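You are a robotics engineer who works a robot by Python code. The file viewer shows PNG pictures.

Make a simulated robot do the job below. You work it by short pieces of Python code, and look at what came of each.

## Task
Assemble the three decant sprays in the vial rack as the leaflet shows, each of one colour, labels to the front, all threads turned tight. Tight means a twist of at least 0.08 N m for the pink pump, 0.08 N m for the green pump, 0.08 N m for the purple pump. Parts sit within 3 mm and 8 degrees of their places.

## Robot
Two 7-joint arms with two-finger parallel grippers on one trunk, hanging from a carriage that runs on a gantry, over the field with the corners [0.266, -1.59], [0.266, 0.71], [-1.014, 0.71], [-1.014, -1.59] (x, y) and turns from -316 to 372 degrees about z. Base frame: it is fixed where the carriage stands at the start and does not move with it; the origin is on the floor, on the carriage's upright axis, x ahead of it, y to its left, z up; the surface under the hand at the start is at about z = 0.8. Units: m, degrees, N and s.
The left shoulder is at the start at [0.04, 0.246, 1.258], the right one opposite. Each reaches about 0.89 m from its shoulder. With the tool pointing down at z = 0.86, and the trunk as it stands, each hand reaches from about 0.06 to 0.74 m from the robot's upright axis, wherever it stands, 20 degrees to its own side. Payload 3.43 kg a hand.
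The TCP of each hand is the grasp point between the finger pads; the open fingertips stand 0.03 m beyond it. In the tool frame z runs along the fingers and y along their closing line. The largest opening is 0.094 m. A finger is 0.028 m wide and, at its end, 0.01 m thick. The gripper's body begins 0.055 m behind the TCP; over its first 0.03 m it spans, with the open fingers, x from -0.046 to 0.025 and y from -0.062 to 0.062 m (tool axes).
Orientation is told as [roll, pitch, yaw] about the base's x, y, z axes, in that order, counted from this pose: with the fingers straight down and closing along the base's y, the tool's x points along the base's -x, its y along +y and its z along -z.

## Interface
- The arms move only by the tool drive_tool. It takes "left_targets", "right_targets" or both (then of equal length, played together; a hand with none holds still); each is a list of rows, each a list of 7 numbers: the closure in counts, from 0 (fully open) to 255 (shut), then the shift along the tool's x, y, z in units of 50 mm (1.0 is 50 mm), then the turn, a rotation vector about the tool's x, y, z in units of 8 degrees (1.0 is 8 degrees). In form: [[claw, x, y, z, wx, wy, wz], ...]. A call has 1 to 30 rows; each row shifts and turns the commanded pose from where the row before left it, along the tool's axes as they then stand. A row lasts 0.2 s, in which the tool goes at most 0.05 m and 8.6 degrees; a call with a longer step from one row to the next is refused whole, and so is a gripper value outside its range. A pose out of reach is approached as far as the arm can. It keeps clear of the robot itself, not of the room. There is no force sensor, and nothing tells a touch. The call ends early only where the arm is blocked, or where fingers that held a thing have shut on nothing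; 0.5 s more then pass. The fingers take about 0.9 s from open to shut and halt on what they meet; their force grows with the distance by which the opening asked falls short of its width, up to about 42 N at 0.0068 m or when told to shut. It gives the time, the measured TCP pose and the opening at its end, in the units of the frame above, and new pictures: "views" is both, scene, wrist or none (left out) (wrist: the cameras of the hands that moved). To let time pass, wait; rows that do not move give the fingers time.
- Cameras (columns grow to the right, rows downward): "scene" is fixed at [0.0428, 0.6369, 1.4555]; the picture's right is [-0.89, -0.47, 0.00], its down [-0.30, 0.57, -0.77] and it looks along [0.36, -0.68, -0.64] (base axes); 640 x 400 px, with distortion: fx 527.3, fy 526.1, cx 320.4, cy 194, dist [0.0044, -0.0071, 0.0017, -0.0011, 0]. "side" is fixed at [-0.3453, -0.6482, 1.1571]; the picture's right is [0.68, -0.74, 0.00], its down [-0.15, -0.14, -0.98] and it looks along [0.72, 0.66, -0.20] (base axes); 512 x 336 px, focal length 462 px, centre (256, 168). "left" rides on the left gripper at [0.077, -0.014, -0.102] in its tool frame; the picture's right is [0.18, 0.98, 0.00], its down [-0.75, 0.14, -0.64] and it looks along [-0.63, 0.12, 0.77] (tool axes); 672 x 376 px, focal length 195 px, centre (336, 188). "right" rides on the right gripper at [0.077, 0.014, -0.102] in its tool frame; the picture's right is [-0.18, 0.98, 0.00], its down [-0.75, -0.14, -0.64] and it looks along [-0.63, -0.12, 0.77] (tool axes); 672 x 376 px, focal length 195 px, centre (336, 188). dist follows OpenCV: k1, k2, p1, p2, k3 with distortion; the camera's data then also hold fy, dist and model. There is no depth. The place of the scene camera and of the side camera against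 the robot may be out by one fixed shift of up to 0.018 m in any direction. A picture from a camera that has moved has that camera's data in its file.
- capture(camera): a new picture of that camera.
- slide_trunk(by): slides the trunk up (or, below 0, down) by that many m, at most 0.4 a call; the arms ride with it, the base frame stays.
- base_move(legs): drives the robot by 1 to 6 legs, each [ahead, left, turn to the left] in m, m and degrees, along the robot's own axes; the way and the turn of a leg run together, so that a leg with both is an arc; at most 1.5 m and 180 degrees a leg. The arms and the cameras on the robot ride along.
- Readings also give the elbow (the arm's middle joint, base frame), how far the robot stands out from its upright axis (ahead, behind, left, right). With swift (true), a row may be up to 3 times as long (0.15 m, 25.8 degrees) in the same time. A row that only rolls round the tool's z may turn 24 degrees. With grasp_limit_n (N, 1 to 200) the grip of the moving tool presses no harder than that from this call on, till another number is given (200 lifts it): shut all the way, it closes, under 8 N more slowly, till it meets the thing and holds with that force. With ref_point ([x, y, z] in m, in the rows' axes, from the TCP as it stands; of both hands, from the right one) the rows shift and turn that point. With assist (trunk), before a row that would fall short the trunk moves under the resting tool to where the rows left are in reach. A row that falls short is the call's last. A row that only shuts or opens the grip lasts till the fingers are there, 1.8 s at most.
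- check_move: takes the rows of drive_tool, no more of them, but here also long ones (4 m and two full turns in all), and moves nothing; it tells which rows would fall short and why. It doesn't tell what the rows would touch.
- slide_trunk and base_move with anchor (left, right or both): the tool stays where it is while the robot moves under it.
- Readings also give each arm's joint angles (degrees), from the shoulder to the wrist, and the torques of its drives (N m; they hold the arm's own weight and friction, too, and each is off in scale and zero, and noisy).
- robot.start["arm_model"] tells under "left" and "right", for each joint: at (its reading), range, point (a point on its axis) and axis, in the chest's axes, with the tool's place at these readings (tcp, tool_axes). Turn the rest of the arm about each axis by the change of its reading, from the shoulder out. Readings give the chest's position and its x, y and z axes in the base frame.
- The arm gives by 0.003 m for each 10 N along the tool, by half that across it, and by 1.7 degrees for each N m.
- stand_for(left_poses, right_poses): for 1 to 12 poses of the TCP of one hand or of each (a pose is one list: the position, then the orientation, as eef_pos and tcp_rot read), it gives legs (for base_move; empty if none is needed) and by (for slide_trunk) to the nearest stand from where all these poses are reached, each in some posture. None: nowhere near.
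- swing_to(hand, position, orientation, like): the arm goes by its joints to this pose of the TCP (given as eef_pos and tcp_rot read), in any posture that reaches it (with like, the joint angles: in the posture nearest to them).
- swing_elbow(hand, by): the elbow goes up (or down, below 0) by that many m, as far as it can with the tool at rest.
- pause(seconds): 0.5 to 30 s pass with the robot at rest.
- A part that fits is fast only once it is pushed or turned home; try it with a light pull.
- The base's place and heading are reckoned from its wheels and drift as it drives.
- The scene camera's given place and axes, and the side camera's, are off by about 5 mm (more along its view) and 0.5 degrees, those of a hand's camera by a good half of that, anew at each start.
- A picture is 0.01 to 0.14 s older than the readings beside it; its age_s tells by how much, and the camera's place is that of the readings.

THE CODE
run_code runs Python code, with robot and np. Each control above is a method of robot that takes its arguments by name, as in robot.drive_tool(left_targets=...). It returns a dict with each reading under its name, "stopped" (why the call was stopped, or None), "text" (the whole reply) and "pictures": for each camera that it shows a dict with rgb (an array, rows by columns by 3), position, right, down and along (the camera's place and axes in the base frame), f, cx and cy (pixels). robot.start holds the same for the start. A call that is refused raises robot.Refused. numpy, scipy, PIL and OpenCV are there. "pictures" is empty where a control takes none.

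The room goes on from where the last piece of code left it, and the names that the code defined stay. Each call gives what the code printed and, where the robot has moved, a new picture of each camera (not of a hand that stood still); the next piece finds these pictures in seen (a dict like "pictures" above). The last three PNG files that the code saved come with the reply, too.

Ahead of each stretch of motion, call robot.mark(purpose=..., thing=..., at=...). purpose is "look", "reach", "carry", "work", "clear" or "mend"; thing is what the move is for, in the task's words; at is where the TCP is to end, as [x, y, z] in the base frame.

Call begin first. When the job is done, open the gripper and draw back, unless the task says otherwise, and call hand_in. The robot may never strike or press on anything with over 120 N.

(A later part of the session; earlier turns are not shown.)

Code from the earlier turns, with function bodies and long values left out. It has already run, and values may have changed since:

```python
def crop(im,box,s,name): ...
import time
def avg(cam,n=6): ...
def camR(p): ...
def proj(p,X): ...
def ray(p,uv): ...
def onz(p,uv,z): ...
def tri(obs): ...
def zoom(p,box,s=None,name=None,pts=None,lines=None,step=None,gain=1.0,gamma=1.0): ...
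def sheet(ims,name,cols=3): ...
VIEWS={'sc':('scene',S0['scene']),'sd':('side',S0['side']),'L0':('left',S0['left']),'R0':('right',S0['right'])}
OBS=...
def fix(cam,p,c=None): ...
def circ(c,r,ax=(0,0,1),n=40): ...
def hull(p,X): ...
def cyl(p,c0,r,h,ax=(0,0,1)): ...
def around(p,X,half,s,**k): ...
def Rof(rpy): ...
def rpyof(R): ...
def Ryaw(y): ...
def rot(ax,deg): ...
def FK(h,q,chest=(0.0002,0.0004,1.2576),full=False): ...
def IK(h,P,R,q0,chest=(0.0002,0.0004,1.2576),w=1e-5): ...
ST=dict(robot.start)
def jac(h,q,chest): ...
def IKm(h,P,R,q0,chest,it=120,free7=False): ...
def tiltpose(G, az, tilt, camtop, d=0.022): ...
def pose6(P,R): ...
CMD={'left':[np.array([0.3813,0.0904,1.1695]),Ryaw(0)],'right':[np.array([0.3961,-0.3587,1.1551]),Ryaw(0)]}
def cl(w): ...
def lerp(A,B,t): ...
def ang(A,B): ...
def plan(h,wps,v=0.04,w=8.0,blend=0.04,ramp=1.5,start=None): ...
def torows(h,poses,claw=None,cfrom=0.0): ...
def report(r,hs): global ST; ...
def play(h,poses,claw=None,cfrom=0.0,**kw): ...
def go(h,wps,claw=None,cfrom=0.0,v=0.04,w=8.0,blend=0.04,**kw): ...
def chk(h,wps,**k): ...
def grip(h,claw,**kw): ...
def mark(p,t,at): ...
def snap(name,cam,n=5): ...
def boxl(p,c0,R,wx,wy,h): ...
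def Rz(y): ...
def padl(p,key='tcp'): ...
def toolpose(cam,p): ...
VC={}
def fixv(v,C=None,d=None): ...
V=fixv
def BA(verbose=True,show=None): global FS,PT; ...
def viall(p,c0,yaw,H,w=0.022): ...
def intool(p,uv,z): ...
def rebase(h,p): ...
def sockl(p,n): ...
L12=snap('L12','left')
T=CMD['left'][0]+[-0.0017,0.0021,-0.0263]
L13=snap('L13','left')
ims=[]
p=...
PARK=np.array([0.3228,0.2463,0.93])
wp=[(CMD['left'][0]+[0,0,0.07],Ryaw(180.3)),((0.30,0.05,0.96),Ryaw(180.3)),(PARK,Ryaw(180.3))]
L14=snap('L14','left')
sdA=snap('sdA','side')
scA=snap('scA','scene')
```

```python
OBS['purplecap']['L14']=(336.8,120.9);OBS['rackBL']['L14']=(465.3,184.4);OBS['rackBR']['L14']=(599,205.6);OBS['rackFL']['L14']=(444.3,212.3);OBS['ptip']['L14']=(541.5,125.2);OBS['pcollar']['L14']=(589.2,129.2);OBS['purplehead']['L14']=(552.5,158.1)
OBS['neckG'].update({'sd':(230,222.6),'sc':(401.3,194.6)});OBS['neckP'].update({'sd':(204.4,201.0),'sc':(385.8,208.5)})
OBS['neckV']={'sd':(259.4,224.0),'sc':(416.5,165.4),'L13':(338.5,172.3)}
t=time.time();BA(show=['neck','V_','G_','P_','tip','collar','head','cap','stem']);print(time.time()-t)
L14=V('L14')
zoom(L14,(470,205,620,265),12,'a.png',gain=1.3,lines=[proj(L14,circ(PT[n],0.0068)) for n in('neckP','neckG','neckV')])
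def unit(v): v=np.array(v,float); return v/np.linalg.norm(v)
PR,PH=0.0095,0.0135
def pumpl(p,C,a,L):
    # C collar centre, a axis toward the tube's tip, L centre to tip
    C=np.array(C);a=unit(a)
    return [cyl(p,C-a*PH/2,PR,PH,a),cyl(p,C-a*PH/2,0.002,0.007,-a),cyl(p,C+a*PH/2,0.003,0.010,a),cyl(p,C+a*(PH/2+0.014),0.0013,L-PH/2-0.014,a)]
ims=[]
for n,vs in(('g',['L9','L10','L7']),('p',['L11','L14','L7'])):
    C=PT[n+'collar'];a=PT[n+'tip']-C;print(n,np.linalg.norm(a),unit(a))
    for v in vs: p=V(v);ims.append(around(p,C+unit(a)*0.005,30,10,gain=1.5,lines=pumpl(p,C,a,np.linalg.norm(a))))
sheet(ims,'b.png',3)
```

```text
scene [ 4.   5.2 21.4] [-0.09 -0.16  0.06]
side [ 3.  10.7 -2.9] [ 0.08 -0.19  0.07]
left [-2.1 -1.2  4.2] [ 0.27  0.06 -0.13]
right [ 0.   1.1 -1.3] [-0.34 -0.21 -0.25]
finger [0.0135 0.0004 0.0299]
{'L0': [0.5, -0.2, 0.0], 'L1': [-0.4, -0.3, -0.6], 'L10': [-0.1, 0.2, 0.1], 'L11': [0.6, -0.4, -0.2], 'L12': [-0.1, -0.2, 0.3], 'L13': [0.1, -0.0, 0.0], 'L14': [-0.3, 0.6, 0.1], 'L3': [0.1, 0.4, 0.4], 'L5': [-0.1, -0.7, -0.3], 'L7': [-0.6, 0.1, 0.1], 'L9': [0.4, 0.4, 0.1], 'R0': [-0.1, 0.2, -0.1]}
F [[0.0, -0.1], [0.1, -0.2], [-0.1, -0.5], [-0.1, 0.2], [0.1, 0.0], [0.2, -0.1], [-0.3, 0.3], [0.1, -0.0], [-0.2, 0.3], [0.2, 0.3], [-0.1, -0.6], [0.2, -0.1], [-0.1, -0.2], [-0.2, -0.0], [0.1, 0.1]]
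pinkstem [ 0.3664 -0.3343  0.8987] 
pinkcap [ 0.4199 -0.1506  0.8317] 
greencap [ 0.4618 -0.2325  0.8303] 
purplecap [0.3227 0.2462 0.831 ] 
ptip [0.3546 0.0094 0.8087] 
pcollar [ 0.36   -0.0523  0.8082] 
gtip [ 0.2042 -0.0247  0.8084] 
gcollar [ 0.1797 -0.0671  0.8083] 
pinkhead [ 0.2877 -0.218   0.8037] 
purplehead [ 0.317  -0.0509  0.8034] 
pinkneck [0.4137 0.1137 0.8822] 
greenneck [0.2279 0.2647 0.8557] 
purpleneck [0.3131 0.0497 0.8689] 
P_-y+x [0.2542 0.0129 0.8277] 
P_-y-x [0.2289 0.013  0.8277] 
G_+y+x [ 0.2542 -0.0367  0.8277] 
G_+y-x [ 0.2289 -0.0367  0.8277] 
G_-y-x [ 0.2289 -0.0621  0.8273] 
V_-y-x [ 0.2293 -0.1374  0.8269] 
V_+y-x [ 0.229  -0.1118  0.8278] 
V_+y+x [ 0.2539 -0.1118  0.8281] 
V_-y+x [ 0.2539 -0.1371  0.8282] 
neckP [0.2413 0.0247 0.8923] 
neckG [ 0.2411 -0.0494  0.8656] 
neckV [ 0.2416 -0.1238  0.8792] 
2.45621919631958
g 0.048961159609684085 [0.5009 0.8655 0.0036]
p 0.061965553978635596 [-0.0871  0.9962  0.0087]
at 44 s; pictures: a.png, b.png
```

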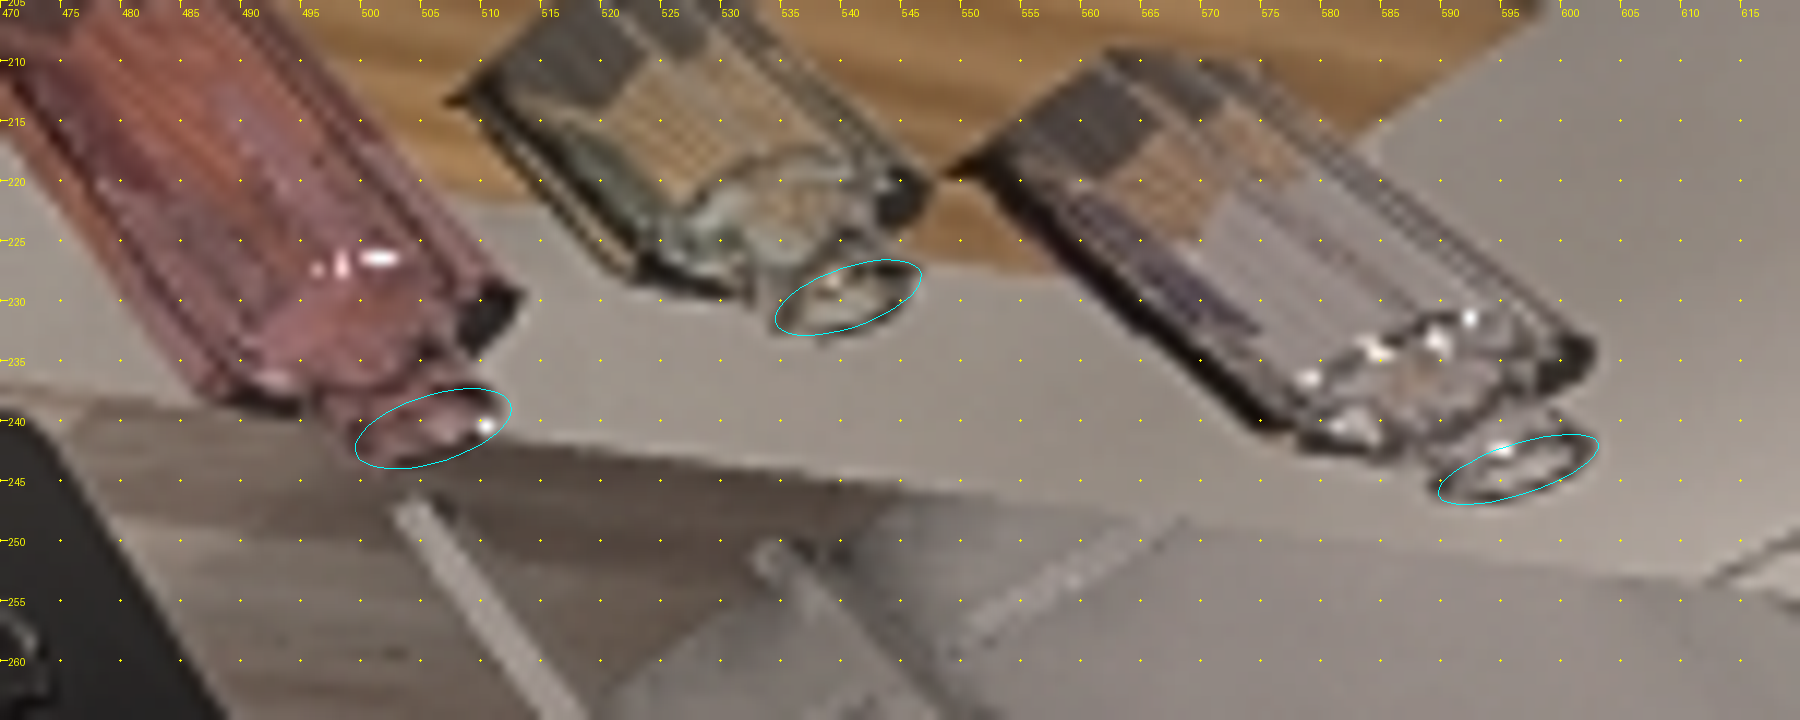

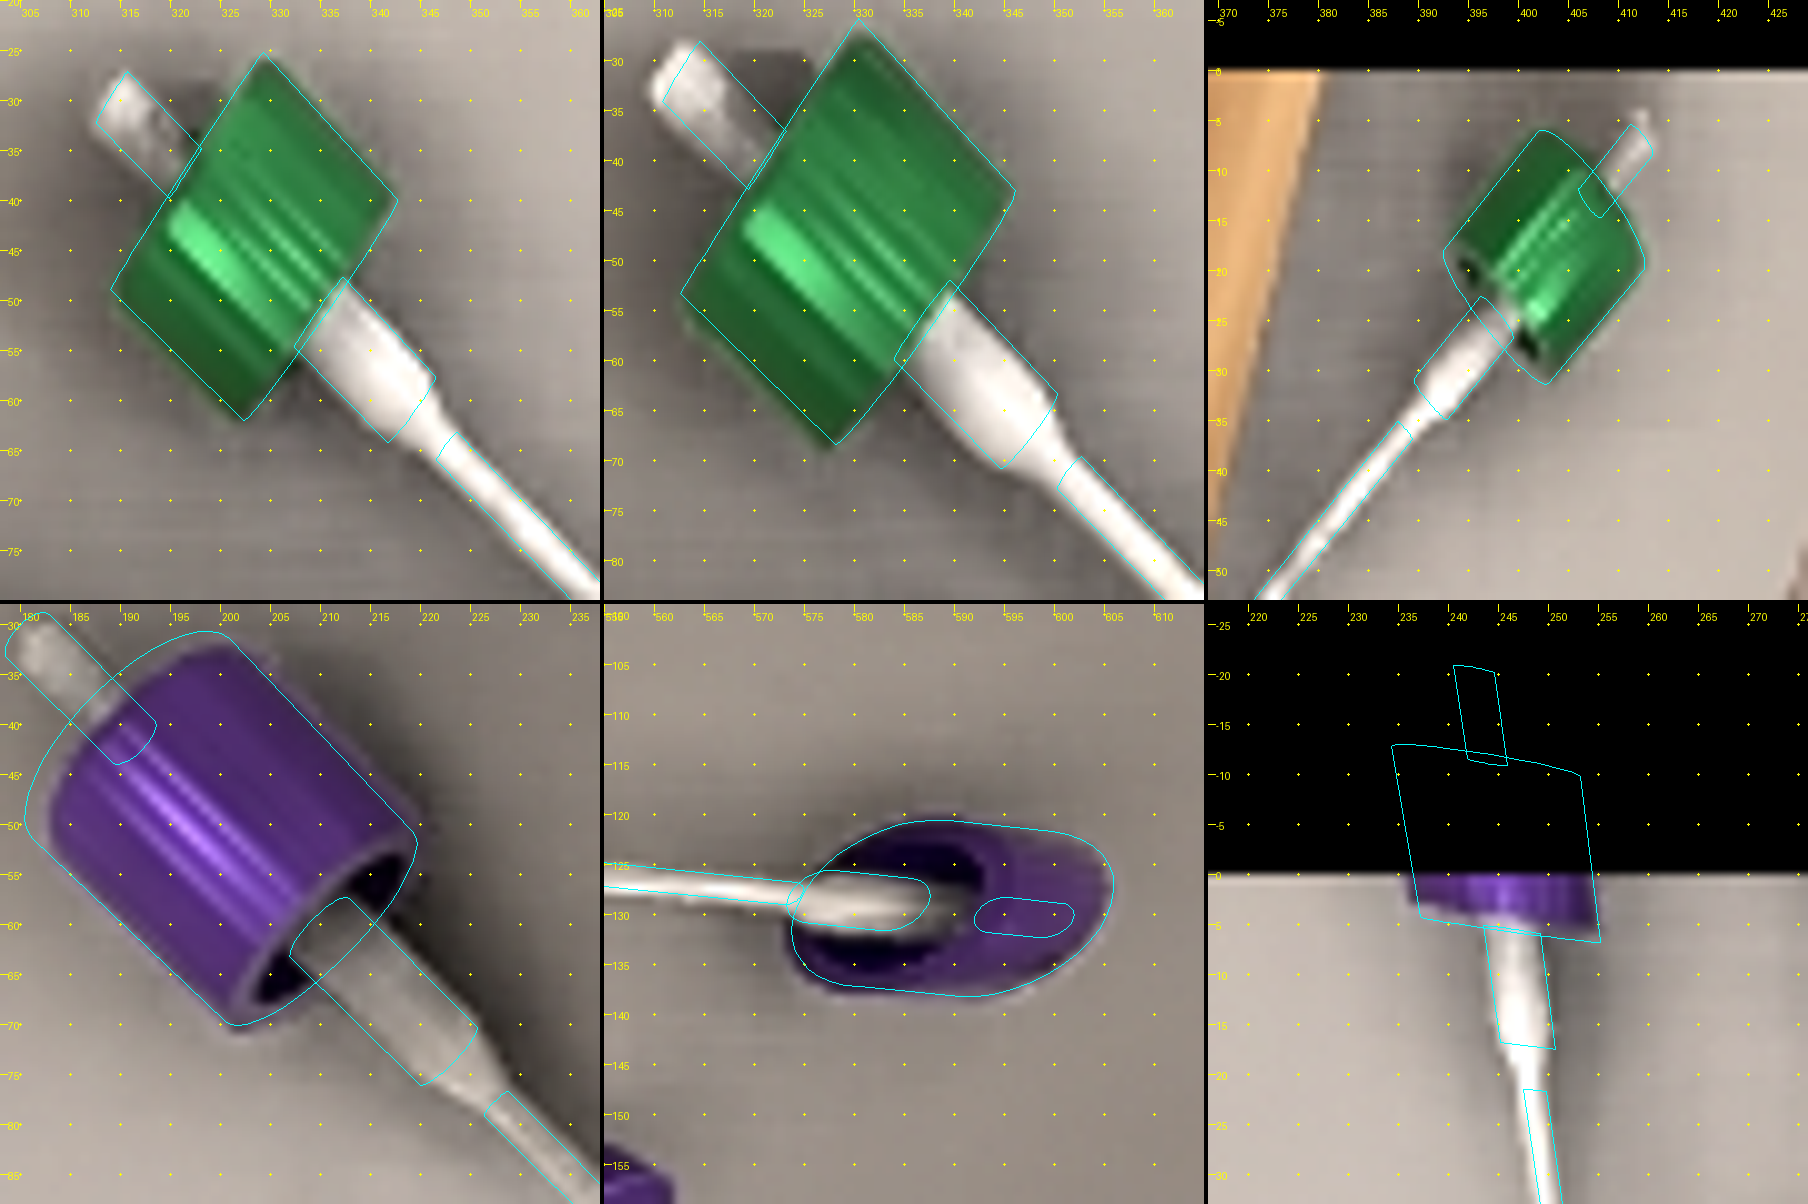

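```python
PH=0.013;TZ=0.799
OBS['neckP']['L14']=(505.7,240.3);OBS['neckG']['L14']=(540.5,230.1);OBS['neckV']['L14']=(595.9,244.2)
CH=np.array([0.0002,0.0004,1.3777])
qR=np.array(ST['right_joint angles'])
for z in (1.0,1.1):
    q,e,m=IKm('right',np.array([0.3664,-0.3343,z]),Ryaw(270),[90,65,-117,118,-66,-12,-130],CH);print(q.round(0),e,m)
    for t in np.linspace(0,1,9):
        P,R,pts,_=FK('right',qR+(q-qR)*t,CH,True);print('  ',P.round(3),R[:,2].round(2),pts[3].round(2))
for n,(P_,R_) in {'rackP':((0.2413,0.025,0.915),Ryaw(350)),'rackPhi':((0.2413,0.025,1.0),Ryaw(350)),'pick':((0.3664,-0.3343,0.91),Ryaw(270))}.items():
    q,e,m=IKm('right',np.array(P_),R_,[80,20,-117,110,-66,-12,-150],CH,free7=True);print(n,q.round(0),e,m)
```

```text
[  96.   65. -120.  120.  -68.  -10. -128.] 1.1102230246251565e-16 16.496918864006815
   [ 0.396 -0.358  1.274] [-0.  0. -1.] [ 0.13 -0.48  1.61]
   [ 0.378 -0.434  1.259] [ 0.08  0.04 -1.  ] [ 0.07 -0.52  1.58]
   [ 0.355 -0.475  1.217] [ 0.13  0.11 -0.99] [ 0.04 -0.55  1.53]
   [ 0.342 -0.477  1.162] [ 0.14  0.19 -0.97] [ 0.02 -0.57  1.47]
   [ 0.34  -0.449  1.105] [ 0.12  0.26 -0.96] [ 0.03 -0.58  1.42]
   [ 0.345 -0.402  1.06 ] [ 0.08  0.3  -0.95] [ 0.06 -0.59  1.38]
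   [ 0.351 -0.357  1.027] [ 0.02  0.28 -0.96] [ 0.11 -0.58  1.35]
   [ 0.357 -0.33   1.007] [-0.01  0.18 -0.98] [ 0.16 -0.56  1.35]
   [ 0.366 -0.334  1.   ] [ 0.  0. -1.] [ 0.21 -0.54  1.38]
[ 120.   66. -128.  128.  -75.    3. -122.] 3.7238012298709097e-16 9.075474143427556
   [ 0.396 -0.358  1.274] [-0.  0. -1.] [ 0.13 -0.48  1.61]
   [ 0.37  -0.433  1.268] [ 0.08  0.05 -1.  ] [ 0.06 -0.52  1.58]
   [ 0.344 -0.465  1.234] [ 0.13  0.15 -0.98] [ 0.02 -0.55  1.53]
   [ 0.332 -0.457  1.187] [ 0.15  0.25 -0.96] [ 0.01 -0.57  1.47]
   [ 0.336 -0.419  1.145] [ 0.12  0.35 -0.93] [ 0.02 -0.58  1.42]
   [ 0.345 -0.369  1.116] [ 0.07  0.39 -0.92] [ 0.06 -0.59  1.38]
   [ 0.353 -0.328  1.1  ] [ 0.01  0.35 -0.94] [ 0.11 -0.58  1.37]
   [ 0.358 -0.313  1.093] [-0.02  0.21 -0.98] [ 0.16 -0.56  1.39]
   [ 0.366 -0.334  1.1  ] [ 0.  0. -1.] [ 0.19 -0.55  1.44]
rackP [  80.   -3. -121.  110.  -65.  -19. -148.] 4.141450212302881e-16 19.42926421272145
rackPhi [  97.   -5. -118.  121.  -62.   -8. -138.] 1.3916764352120123e-16 17.710773070177034
pick [  75.   62. -111.  110.  -60.  -17. -136.] 2.0014830212433605e-16 24.207118084982646
at 44 s; pictures: none, as the robot has not moved
```

```python
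mark('reach','pink pump',(0.3664,-0.3343,0.911))
r=robot.swing_to(hand='right',position=[0.3664,-0.3343,1.0],orientation=[0,0,-90],like=[96,65,-120,120,-68,-10,-128])
CMD['right']=[np.array([0.3664,-0.3343,1.0]),Ryaw(270)]
report(r,['right','left'])
R1=snap('R1','right');p=R1;print(p['tcp'][0])
zoom(p,(240,0,440,200),5,'a.png',gain=1.3,lines=pumpl(p,(0.3664,-0.3343,0.8849),(0,0,-1),0.075)[:2]+padl(p),pts=proj(p,[PT['hole1'],PT['hole2'],PT['standFR'],PT['standBR']]))
```

```text
right t 50.2 pos [ 0.3671 -0.3344  1.0004] rot [-0.2, -0.1, -90.0] err mm [ 0.7 -0.1  0.4] deg [-0.1  0.2 -0. ] w 0.0939 chest 1.3793
   q [92.3, 65.5, -115.4, 119.7, -69.2, -10.4, -128.0] tau [13.96, 0.35, 8.91, 0.9, -0.08, -0.05, 0.07]
left t 50.2 pos [0.3237 0.2451 0.9307] rot [0.2, 0.0, -179.6] err mm [ 0.9 -1.2  0.7] deg [-0.2 -0.   0.1] w 0.0457 chest 1.3793
   q [85.6, 50.0, -124.0, 121.8, -58.2, -21.1, -23.1] tau [13.42, -1.33, 7.31, 3.78, -0.15, 0.09, -0.04]
[ 0.3662 -0.3337  0.9998]
at 50 s; pictures: scene, right, side, a.png
```

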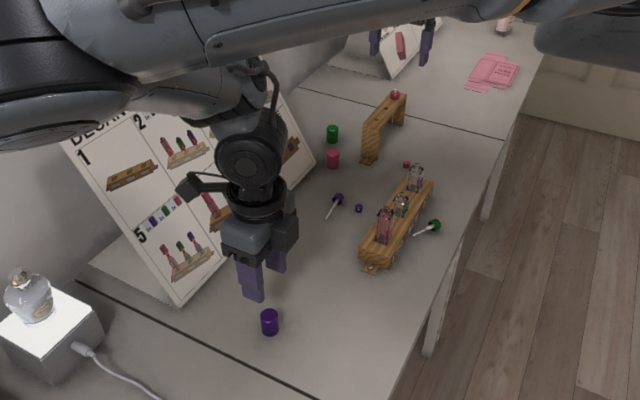

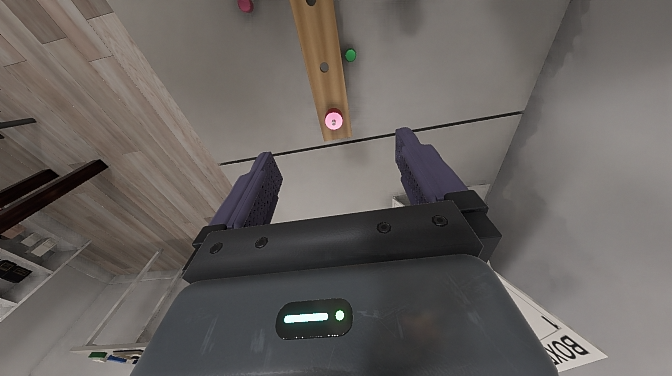

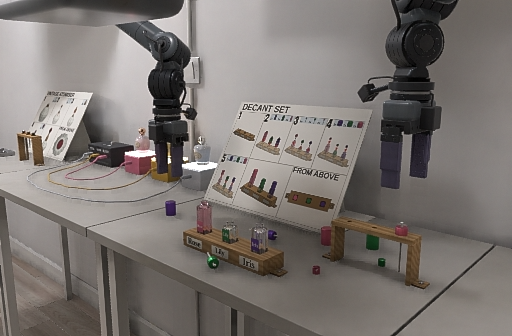

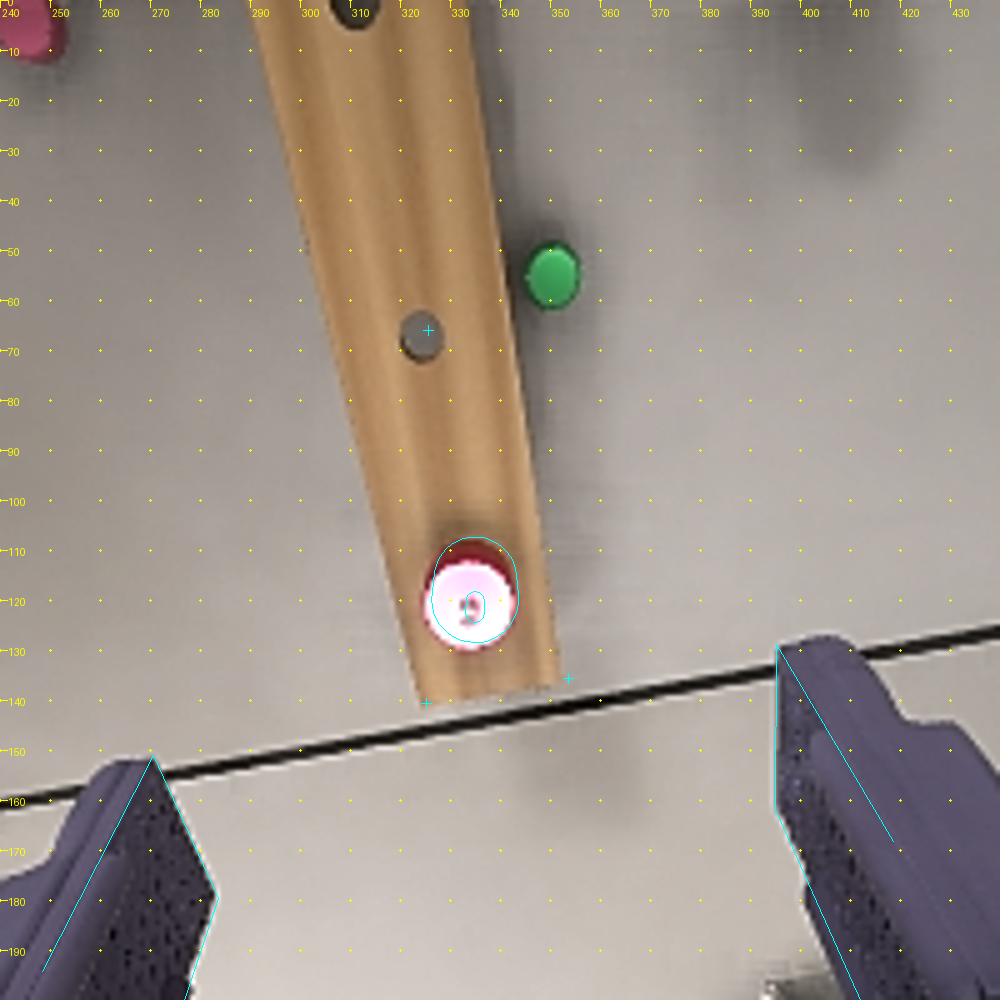

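```python
OBS['hole2']['R1']=(324.3,67.2);OBS['standFR']['R1']=(324.2,141.7);OBS['standBR']['R1']=(352.5,136.8)
OBS['pinkcollartop']={'R1':(333.9,121.0),'R0':(345.6,63.1)}
OBS['greenhead']={'R1':(350.7,55.4),'sd':(381.7,259.2),'L9':(143.3,202.3)}
BA(show=['neck','greenhead','pinkcollar','stem'])
R1=V('R1');rebase('right',R1)
G=np.array([*PT['pinkcollartop'][:2],0.9105])
play('right',plan('right',[(G,Ryaw(270))],v=0.02,ramp=2),cl(0.036))
R2=snap('R2','right');p=R2;P,R=p['tcp'];print(P)
sheet([zoom(p,(295,115,375,195),10,gain=1.3,lines=l) for l in(None,pumpl(p,(*G[:2],0.8849),(0,0,-1),0.075)[:2]+padl(p))],'a.png',2)
```

```text
scene [ 3.3  5.6 21.7] [-0.12 -0.22  0.01]
side [ 2.  10.6 -2.8] [ 0.08 -0.25  0.06]
left [-1.9 -1.1  4.1] [ 0.3   0.11 -0.16]
right [-0.1  1.2 -1.6] [-0.43 -0.16 -0.3 ]
finger [0.0135 0.0004 0.0299]
{'L0': [0.4, -0.2, 0.0], 'L1': [-0.4, -0.4, -0.5], 'L10': [-0.2, 0.2, 0.1], 'L11': [0.7, -0.3, -0.3], 'L12': [-0.3, -0.3, 0.4], 'L13': [-0.1, -0.0, 0.0], 'L14': [-0.1, 0.4, 0.3], 'L3': [0.1, 0.3, 0.4], 'L5': [-0.2, -0.7, -0.2], 'L7': [-0.6, 0.1, 0.1], 'L9': [0.3, 0.4, 0.1], 'R0': [-0.2, 0.0, -0.1], 'R1': [0.7, 0.3, -0.2]}
F [[-0.0, -0.0], [0.1, -0.1], [-0.1, -0.5], [-0.1, 0.1], [0.1, 0.0], [0.2, -0.1], [-0.3, 0.2], [0.0, 0.1], [-0.2, 0.4], [0.1, 0.3], [-0.2, -0.6], [0.2, -0.1], [-0.1, -0.2], [-0.2, 0.0], [0.1, 0.0]]
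pinkstem [ 0.3658 -0.3344  0.8989] 
pinkneck [0.4137 0.1136 0.8824] 
greenneck [0.2281 0.2647 0.8559] 
purpleneck [0.3131 0.0496 0.869 ] 
neckP [0.2412 0.0248 0.8923] 
neckG [ 0.241  -0.0494  0.8658] {'L12': [-0.0, 0.1], 'L13': [0.0, 0.0], 'sd': [0.3, -0.6], 'sc': [0.0, 0.5], 'L14': [0.0, -0.3]}
neckV [ 0.2413 -0.1238  0.8792] 
pinkcollartop [ 0.3657 -0.3347  0.8903] 
greenhead [ 0.3961 -0.2869  0.8099] 
right t 52.1 pos [ 0.3634 -0.3357  0.9102] rot [0.1, 0.1, -90.0] err mm [-2.3 -1.  -0.3] deg [ 0.1 -0.1 -0. ] w 0.0358 chest 1.3778
   q [82.4, 60.6, -120.4, 110.6, -56.0, -15.7, -133.8] tau [14.74, 1.75, 7.66, 1.46, 0.1, -0.14, 0.03]
[ 0.3631 -0.336   0.9106]
at 52 s; pictures: scene, right, side, a.png
```

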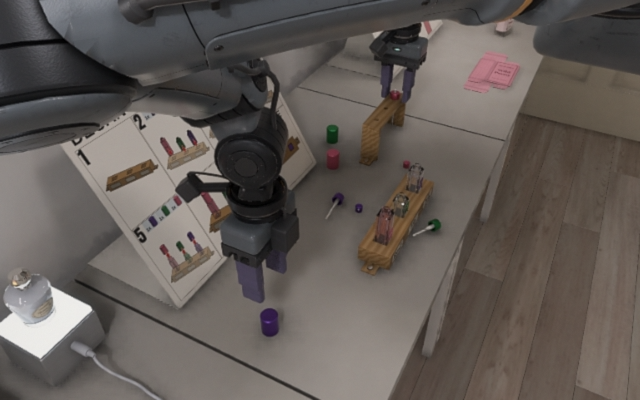

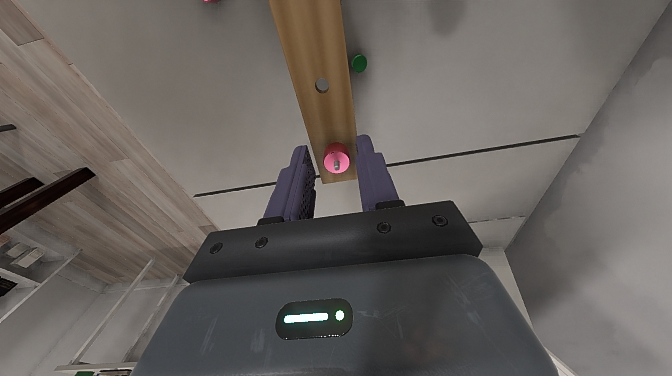

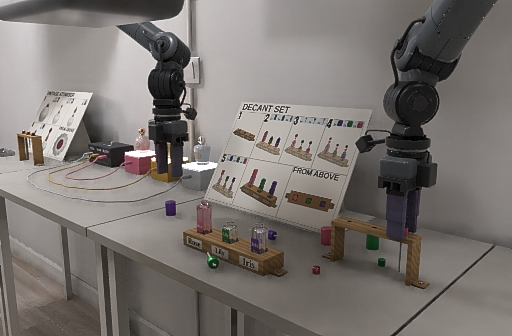

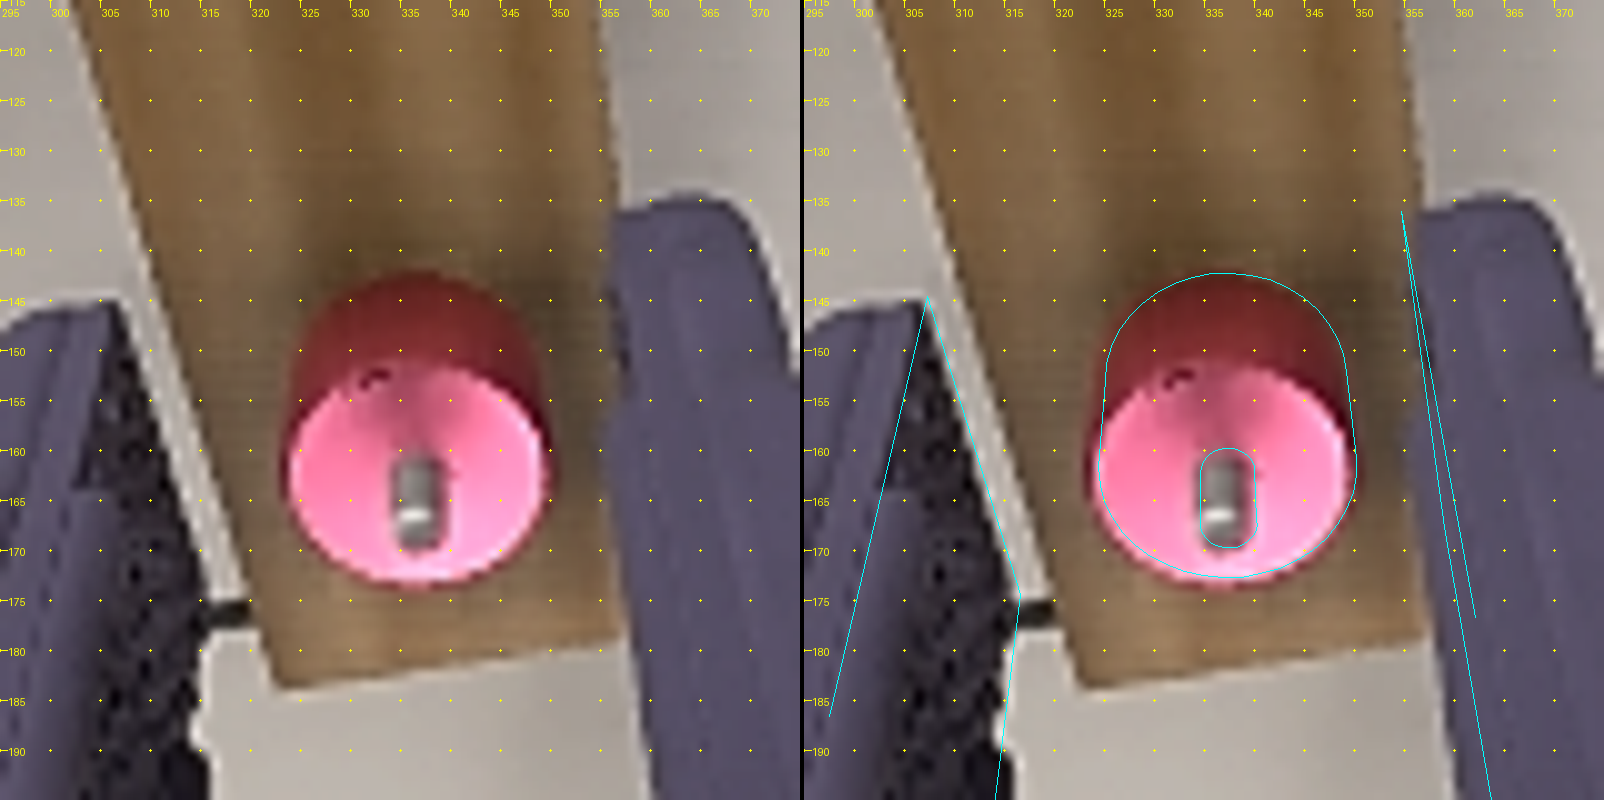

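```python
rebase('right',R2)
G=CMD['right'][0]+[0.002,0.001,0]
play('right',[(G,Ryaw(270))]*2,255,cfrom=0.5,grasp_limit_n=20)
R3=snap('R3','right');p=R3;P,R=p['tcp'];print(P)
sheet([zoom(p,(295,115,375,195),10,gain=1.3,lines=l) for l in(None,pumpl(p,P+R@[0,0,P[2]-0.8849],(0,0,-1),0.075)[:2]+padl(p))],'a.png',2)
```

```text
right t 54.2 pos [ 0.3664 -0.3348  0.9112] rot [0.0, 0.1, -90.0] err mm [1.3 0.2 0.6] deg [ 0.1 -0.   0. ] w 0.0197 chest 1.3778
   q [82.5, 60.3, -120.2, 110.1, -56.1, -15.4, -133.8] tau [14.92, 1.6, 7.67, 1.31, 0.01, -0.04, 0.03]
[ 0.3658 -0.3345  0.9106]
at 54 s; pictures: scene, right, side, a.png
```

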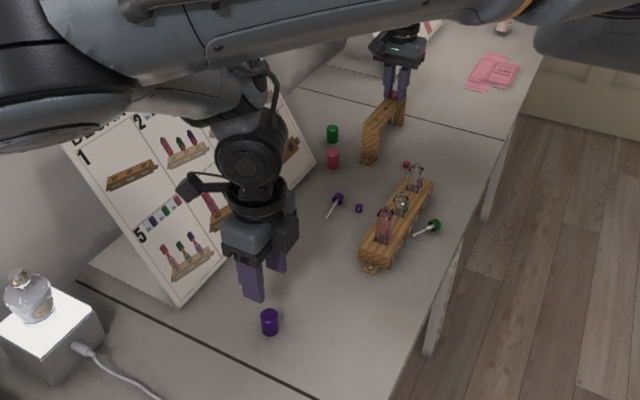

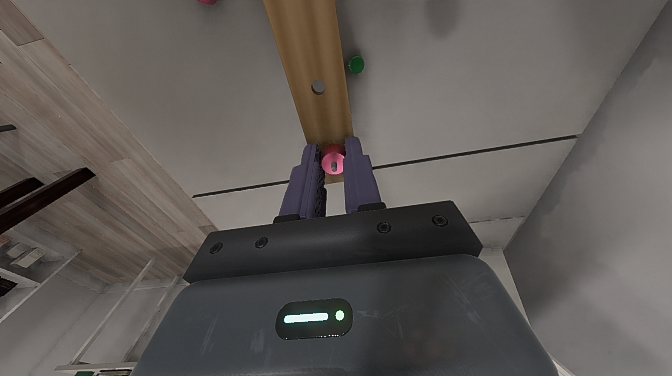

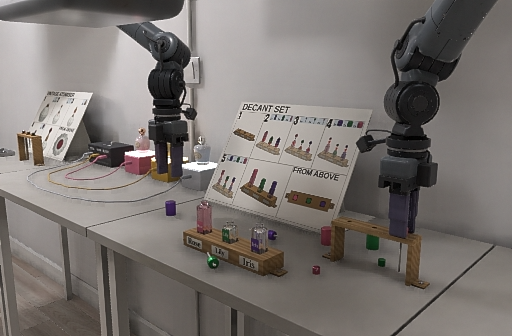

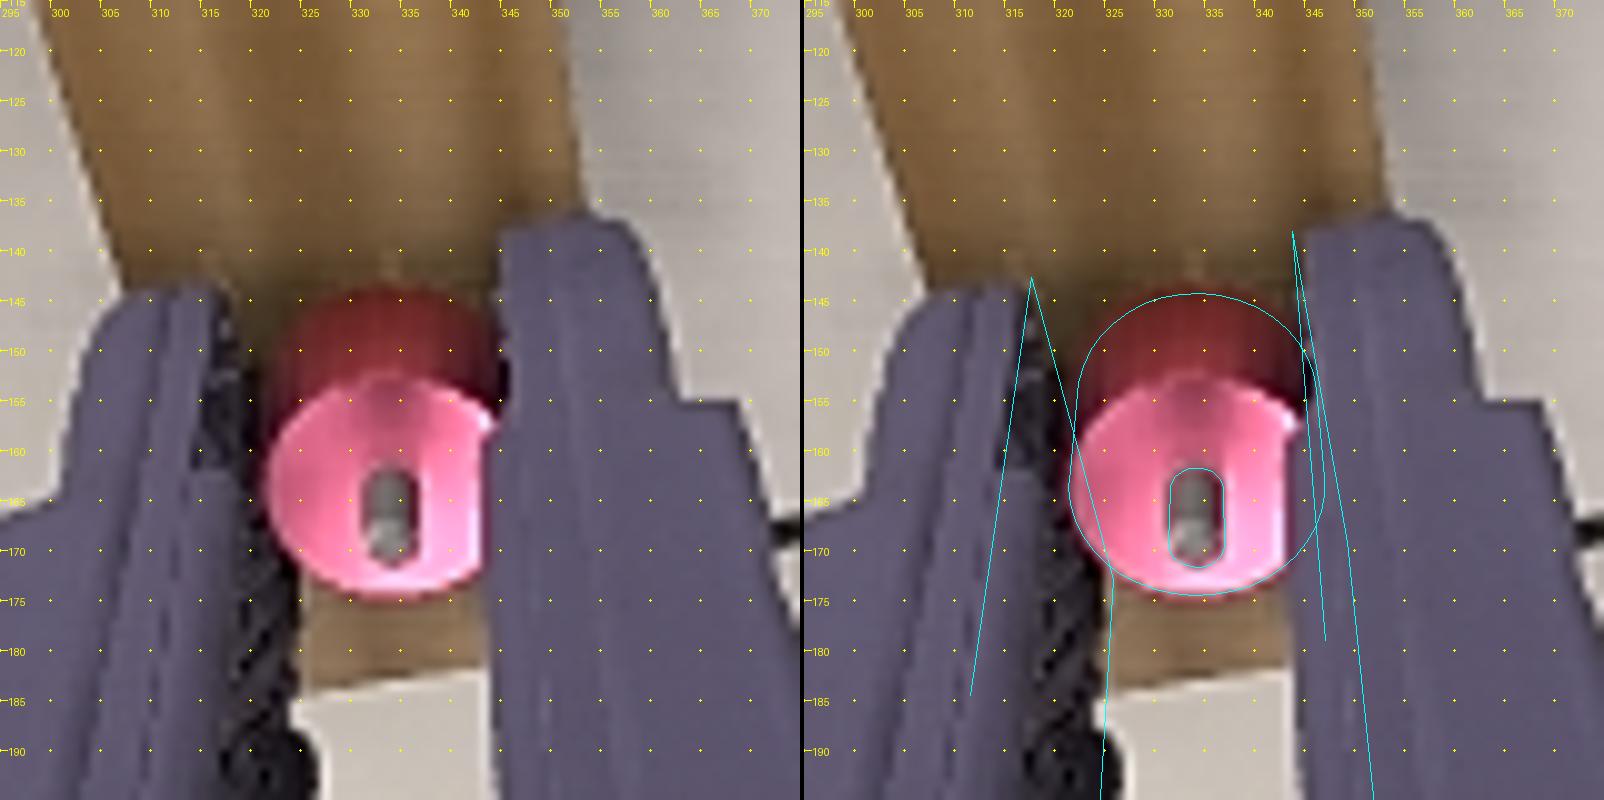

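```python
rebase('right',R3);G=CMD['right'][0].copy();N=PT['neckP']
wp=[((*G[:2],1.02),Ryaw(270)),((*N[:2],1.025),Ryaw(360)),((*N[:2],0.9995),Ryaw(360))]
chk('right',wp,blend=0.025)
mark('carry','pink pump',(*N[:2],0.92))
play('right',plan('right',wp,v=0.03,ramp=4,blend=0.025))
def look3(tag,C,a,L,N,half=22):
    p=snap(tag,'right');l=snap('Lx','left');VC['Lx']=VC['L14'];VIEWS['Lx'][1]['tp']=VIEWS['L14'][1]['tp'];l=V('Lx')
    s=snap('sdx','side');c=snap('scx','scene');P,R=p['tcp'];Cw=P+R@np.array(C);aw=R@np.array(a)
    print('tcp',P,'collar',Cw,'tip',Cw+L*aw,'neck',N)
    ims=[]
    for k in (0,1):
        for q in (p,l,s,c):
            ims.append(around(q,N+[0,0,0.008],half,int(490/2/half),gain=1.3,lines=(pumpl(q,Cw,aw,L)+[proj(q,circ(N,0.0068))]) if k else None))
    sheet(ims,'a.png',4);return p,l,s,c
R4,Lx,sdx,scx=look3('R4',(0,0,0.0257),(0,0,1),0.075,N)
```

```text
16 every row is in reach
right t 58.6 pos [0.242  0.0253 0.9991] rot [0.0, 0.1, -0.3] err mm [ 0.8  0.5 -0.4] deg [ 0.   0.1 -0.3] w 0.0196 chest 1.3785
   q [92.9, -3.4, -114.7, 120.0, -66.7, -9.4, -148.9] tau [16.12, 0.32, 8.8, 1.09, -0.05, -0.06, 0.1]
tcp [0.2414 0.0255 0.9989] collar [0.2414 0.0255 0.9732] tip [0.2412 0.0255 0.8982] neck [0.2412 0.0248 0.8923]
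at 59 s; pictures: scene, right, side, a.png
```

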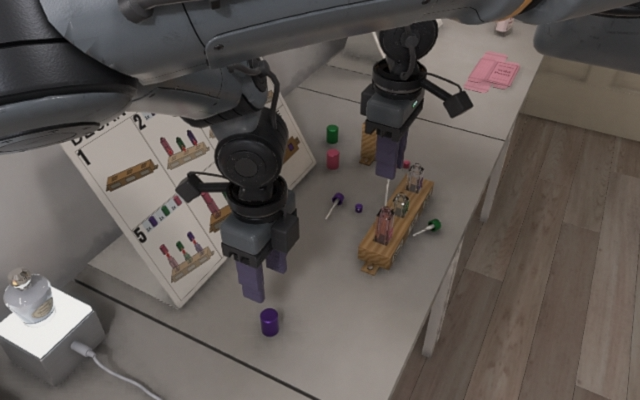

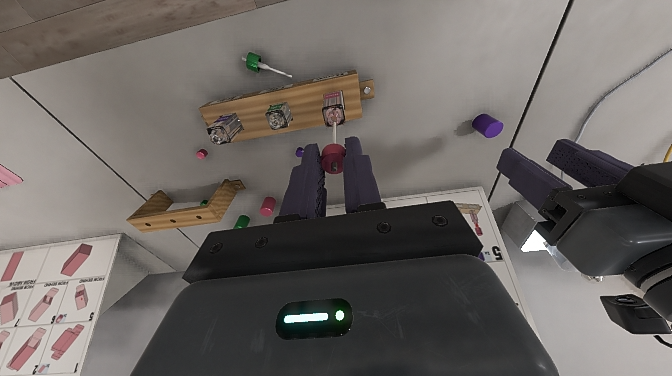

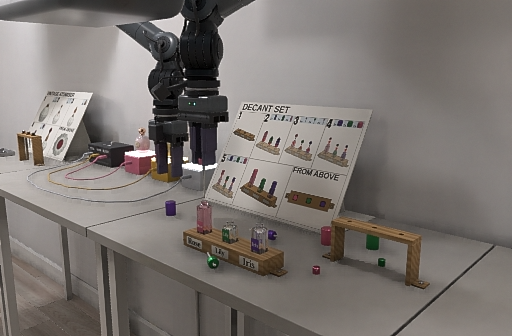

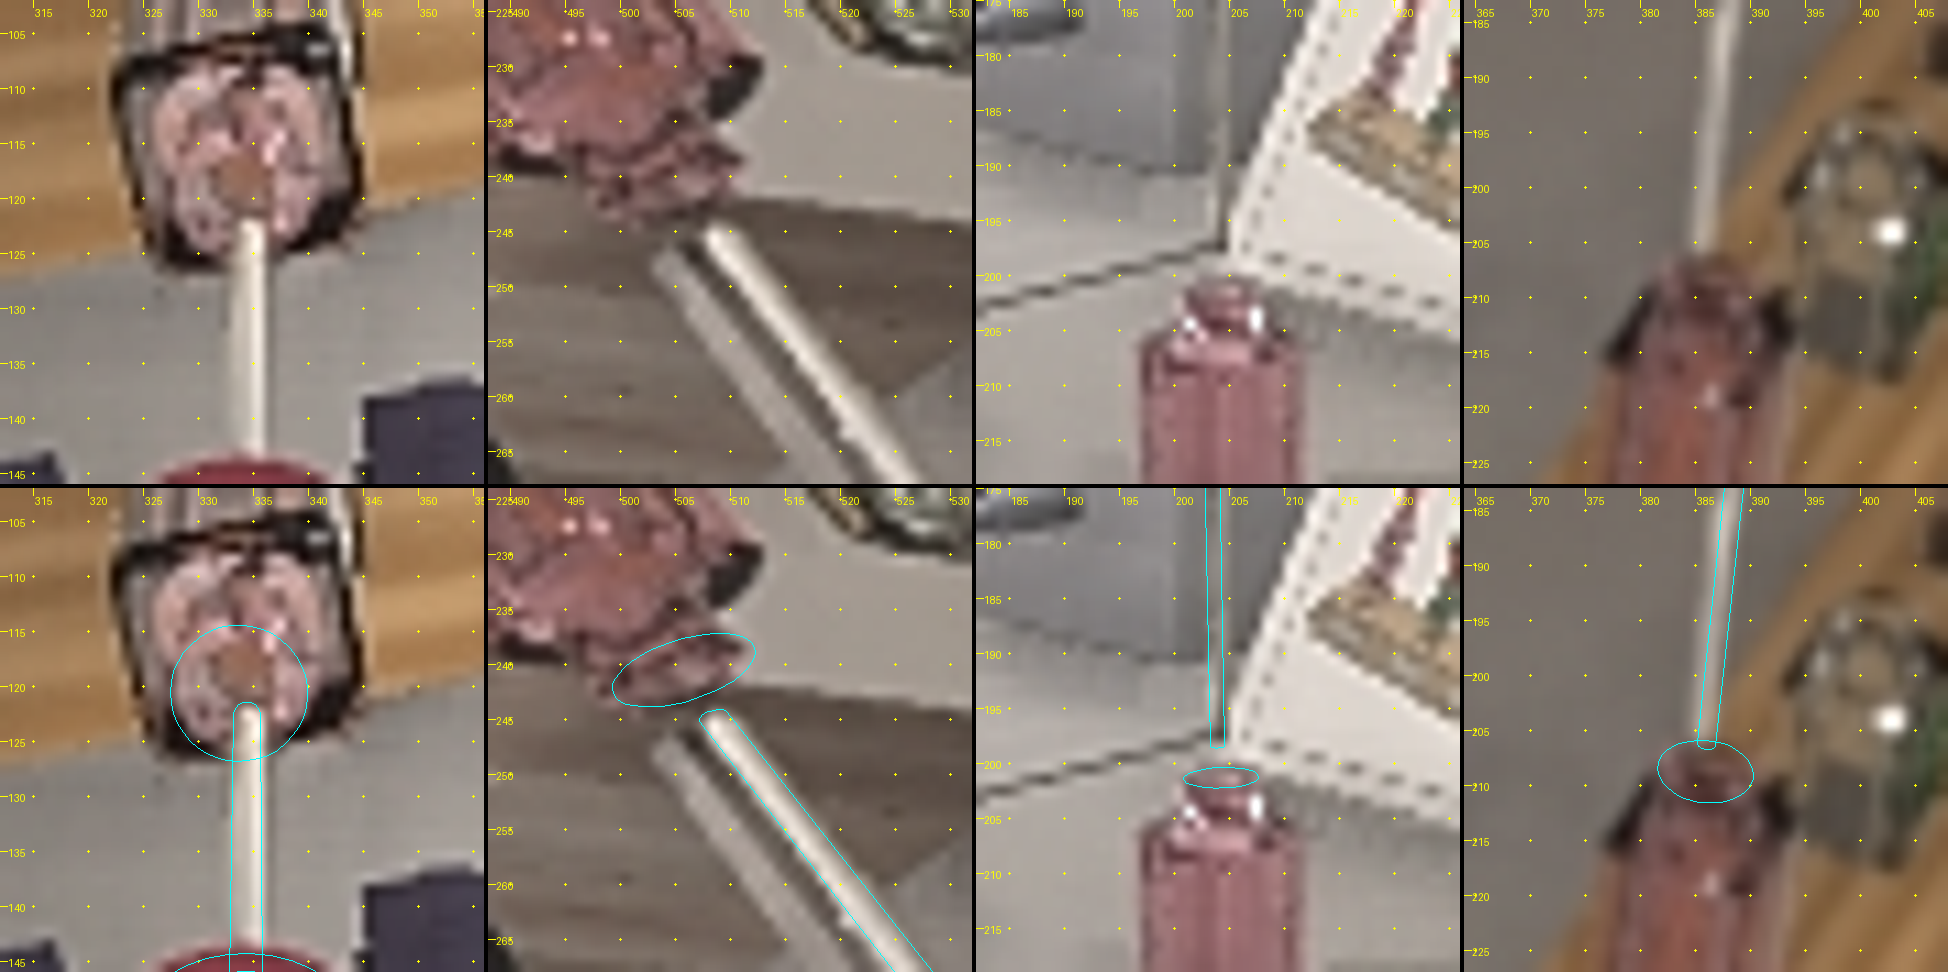

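```python
rebase('right',R4)
go('right',[((0.2412,0.0250,0.9275),Ryaw(360))],v=0.015)
R5,Lx,sdx,scx=look3('R5',(0,0,0.0257),(0,0,1),0.075,N,24)
p=R5
zoom(p,(130,20,430,190),6,'b.png',gain=1.3,lines=sockl(p,'pink')+sockl(p,'green')+[proj(p,circ(PT[n],0.0068)) for n in('neckG','neckV')],pts=proj(p,[PT[n] for n in('gtip','rackFL','rackFR','rackBL','gcollar')]))
```

```text
right t 60.3 pos [0.2427 0.0249 0.929 ] rot [0.0, 0.1, -0.2] err mm [ 1.5 -0.1  1.5] deg [ 0.   0.1 -0.2] w 0.0196 chest 1.3785
   q [85.2, -5.2, -122.8, 112.0, -61.2, -16.0, -155.3] tau [16.05, -0.77, 8.28, 1.23, 0.04, 0.03, 0.01]
tcp [0.242  0.0249 0.9278] collar [0.2419 0.0249 0.9021] tip [0.2418 0.0249 0.8271] neck [0.2412 0.0248 0.8923]
at 60 s; pictures: scene, right, side, a.png, b.png
```

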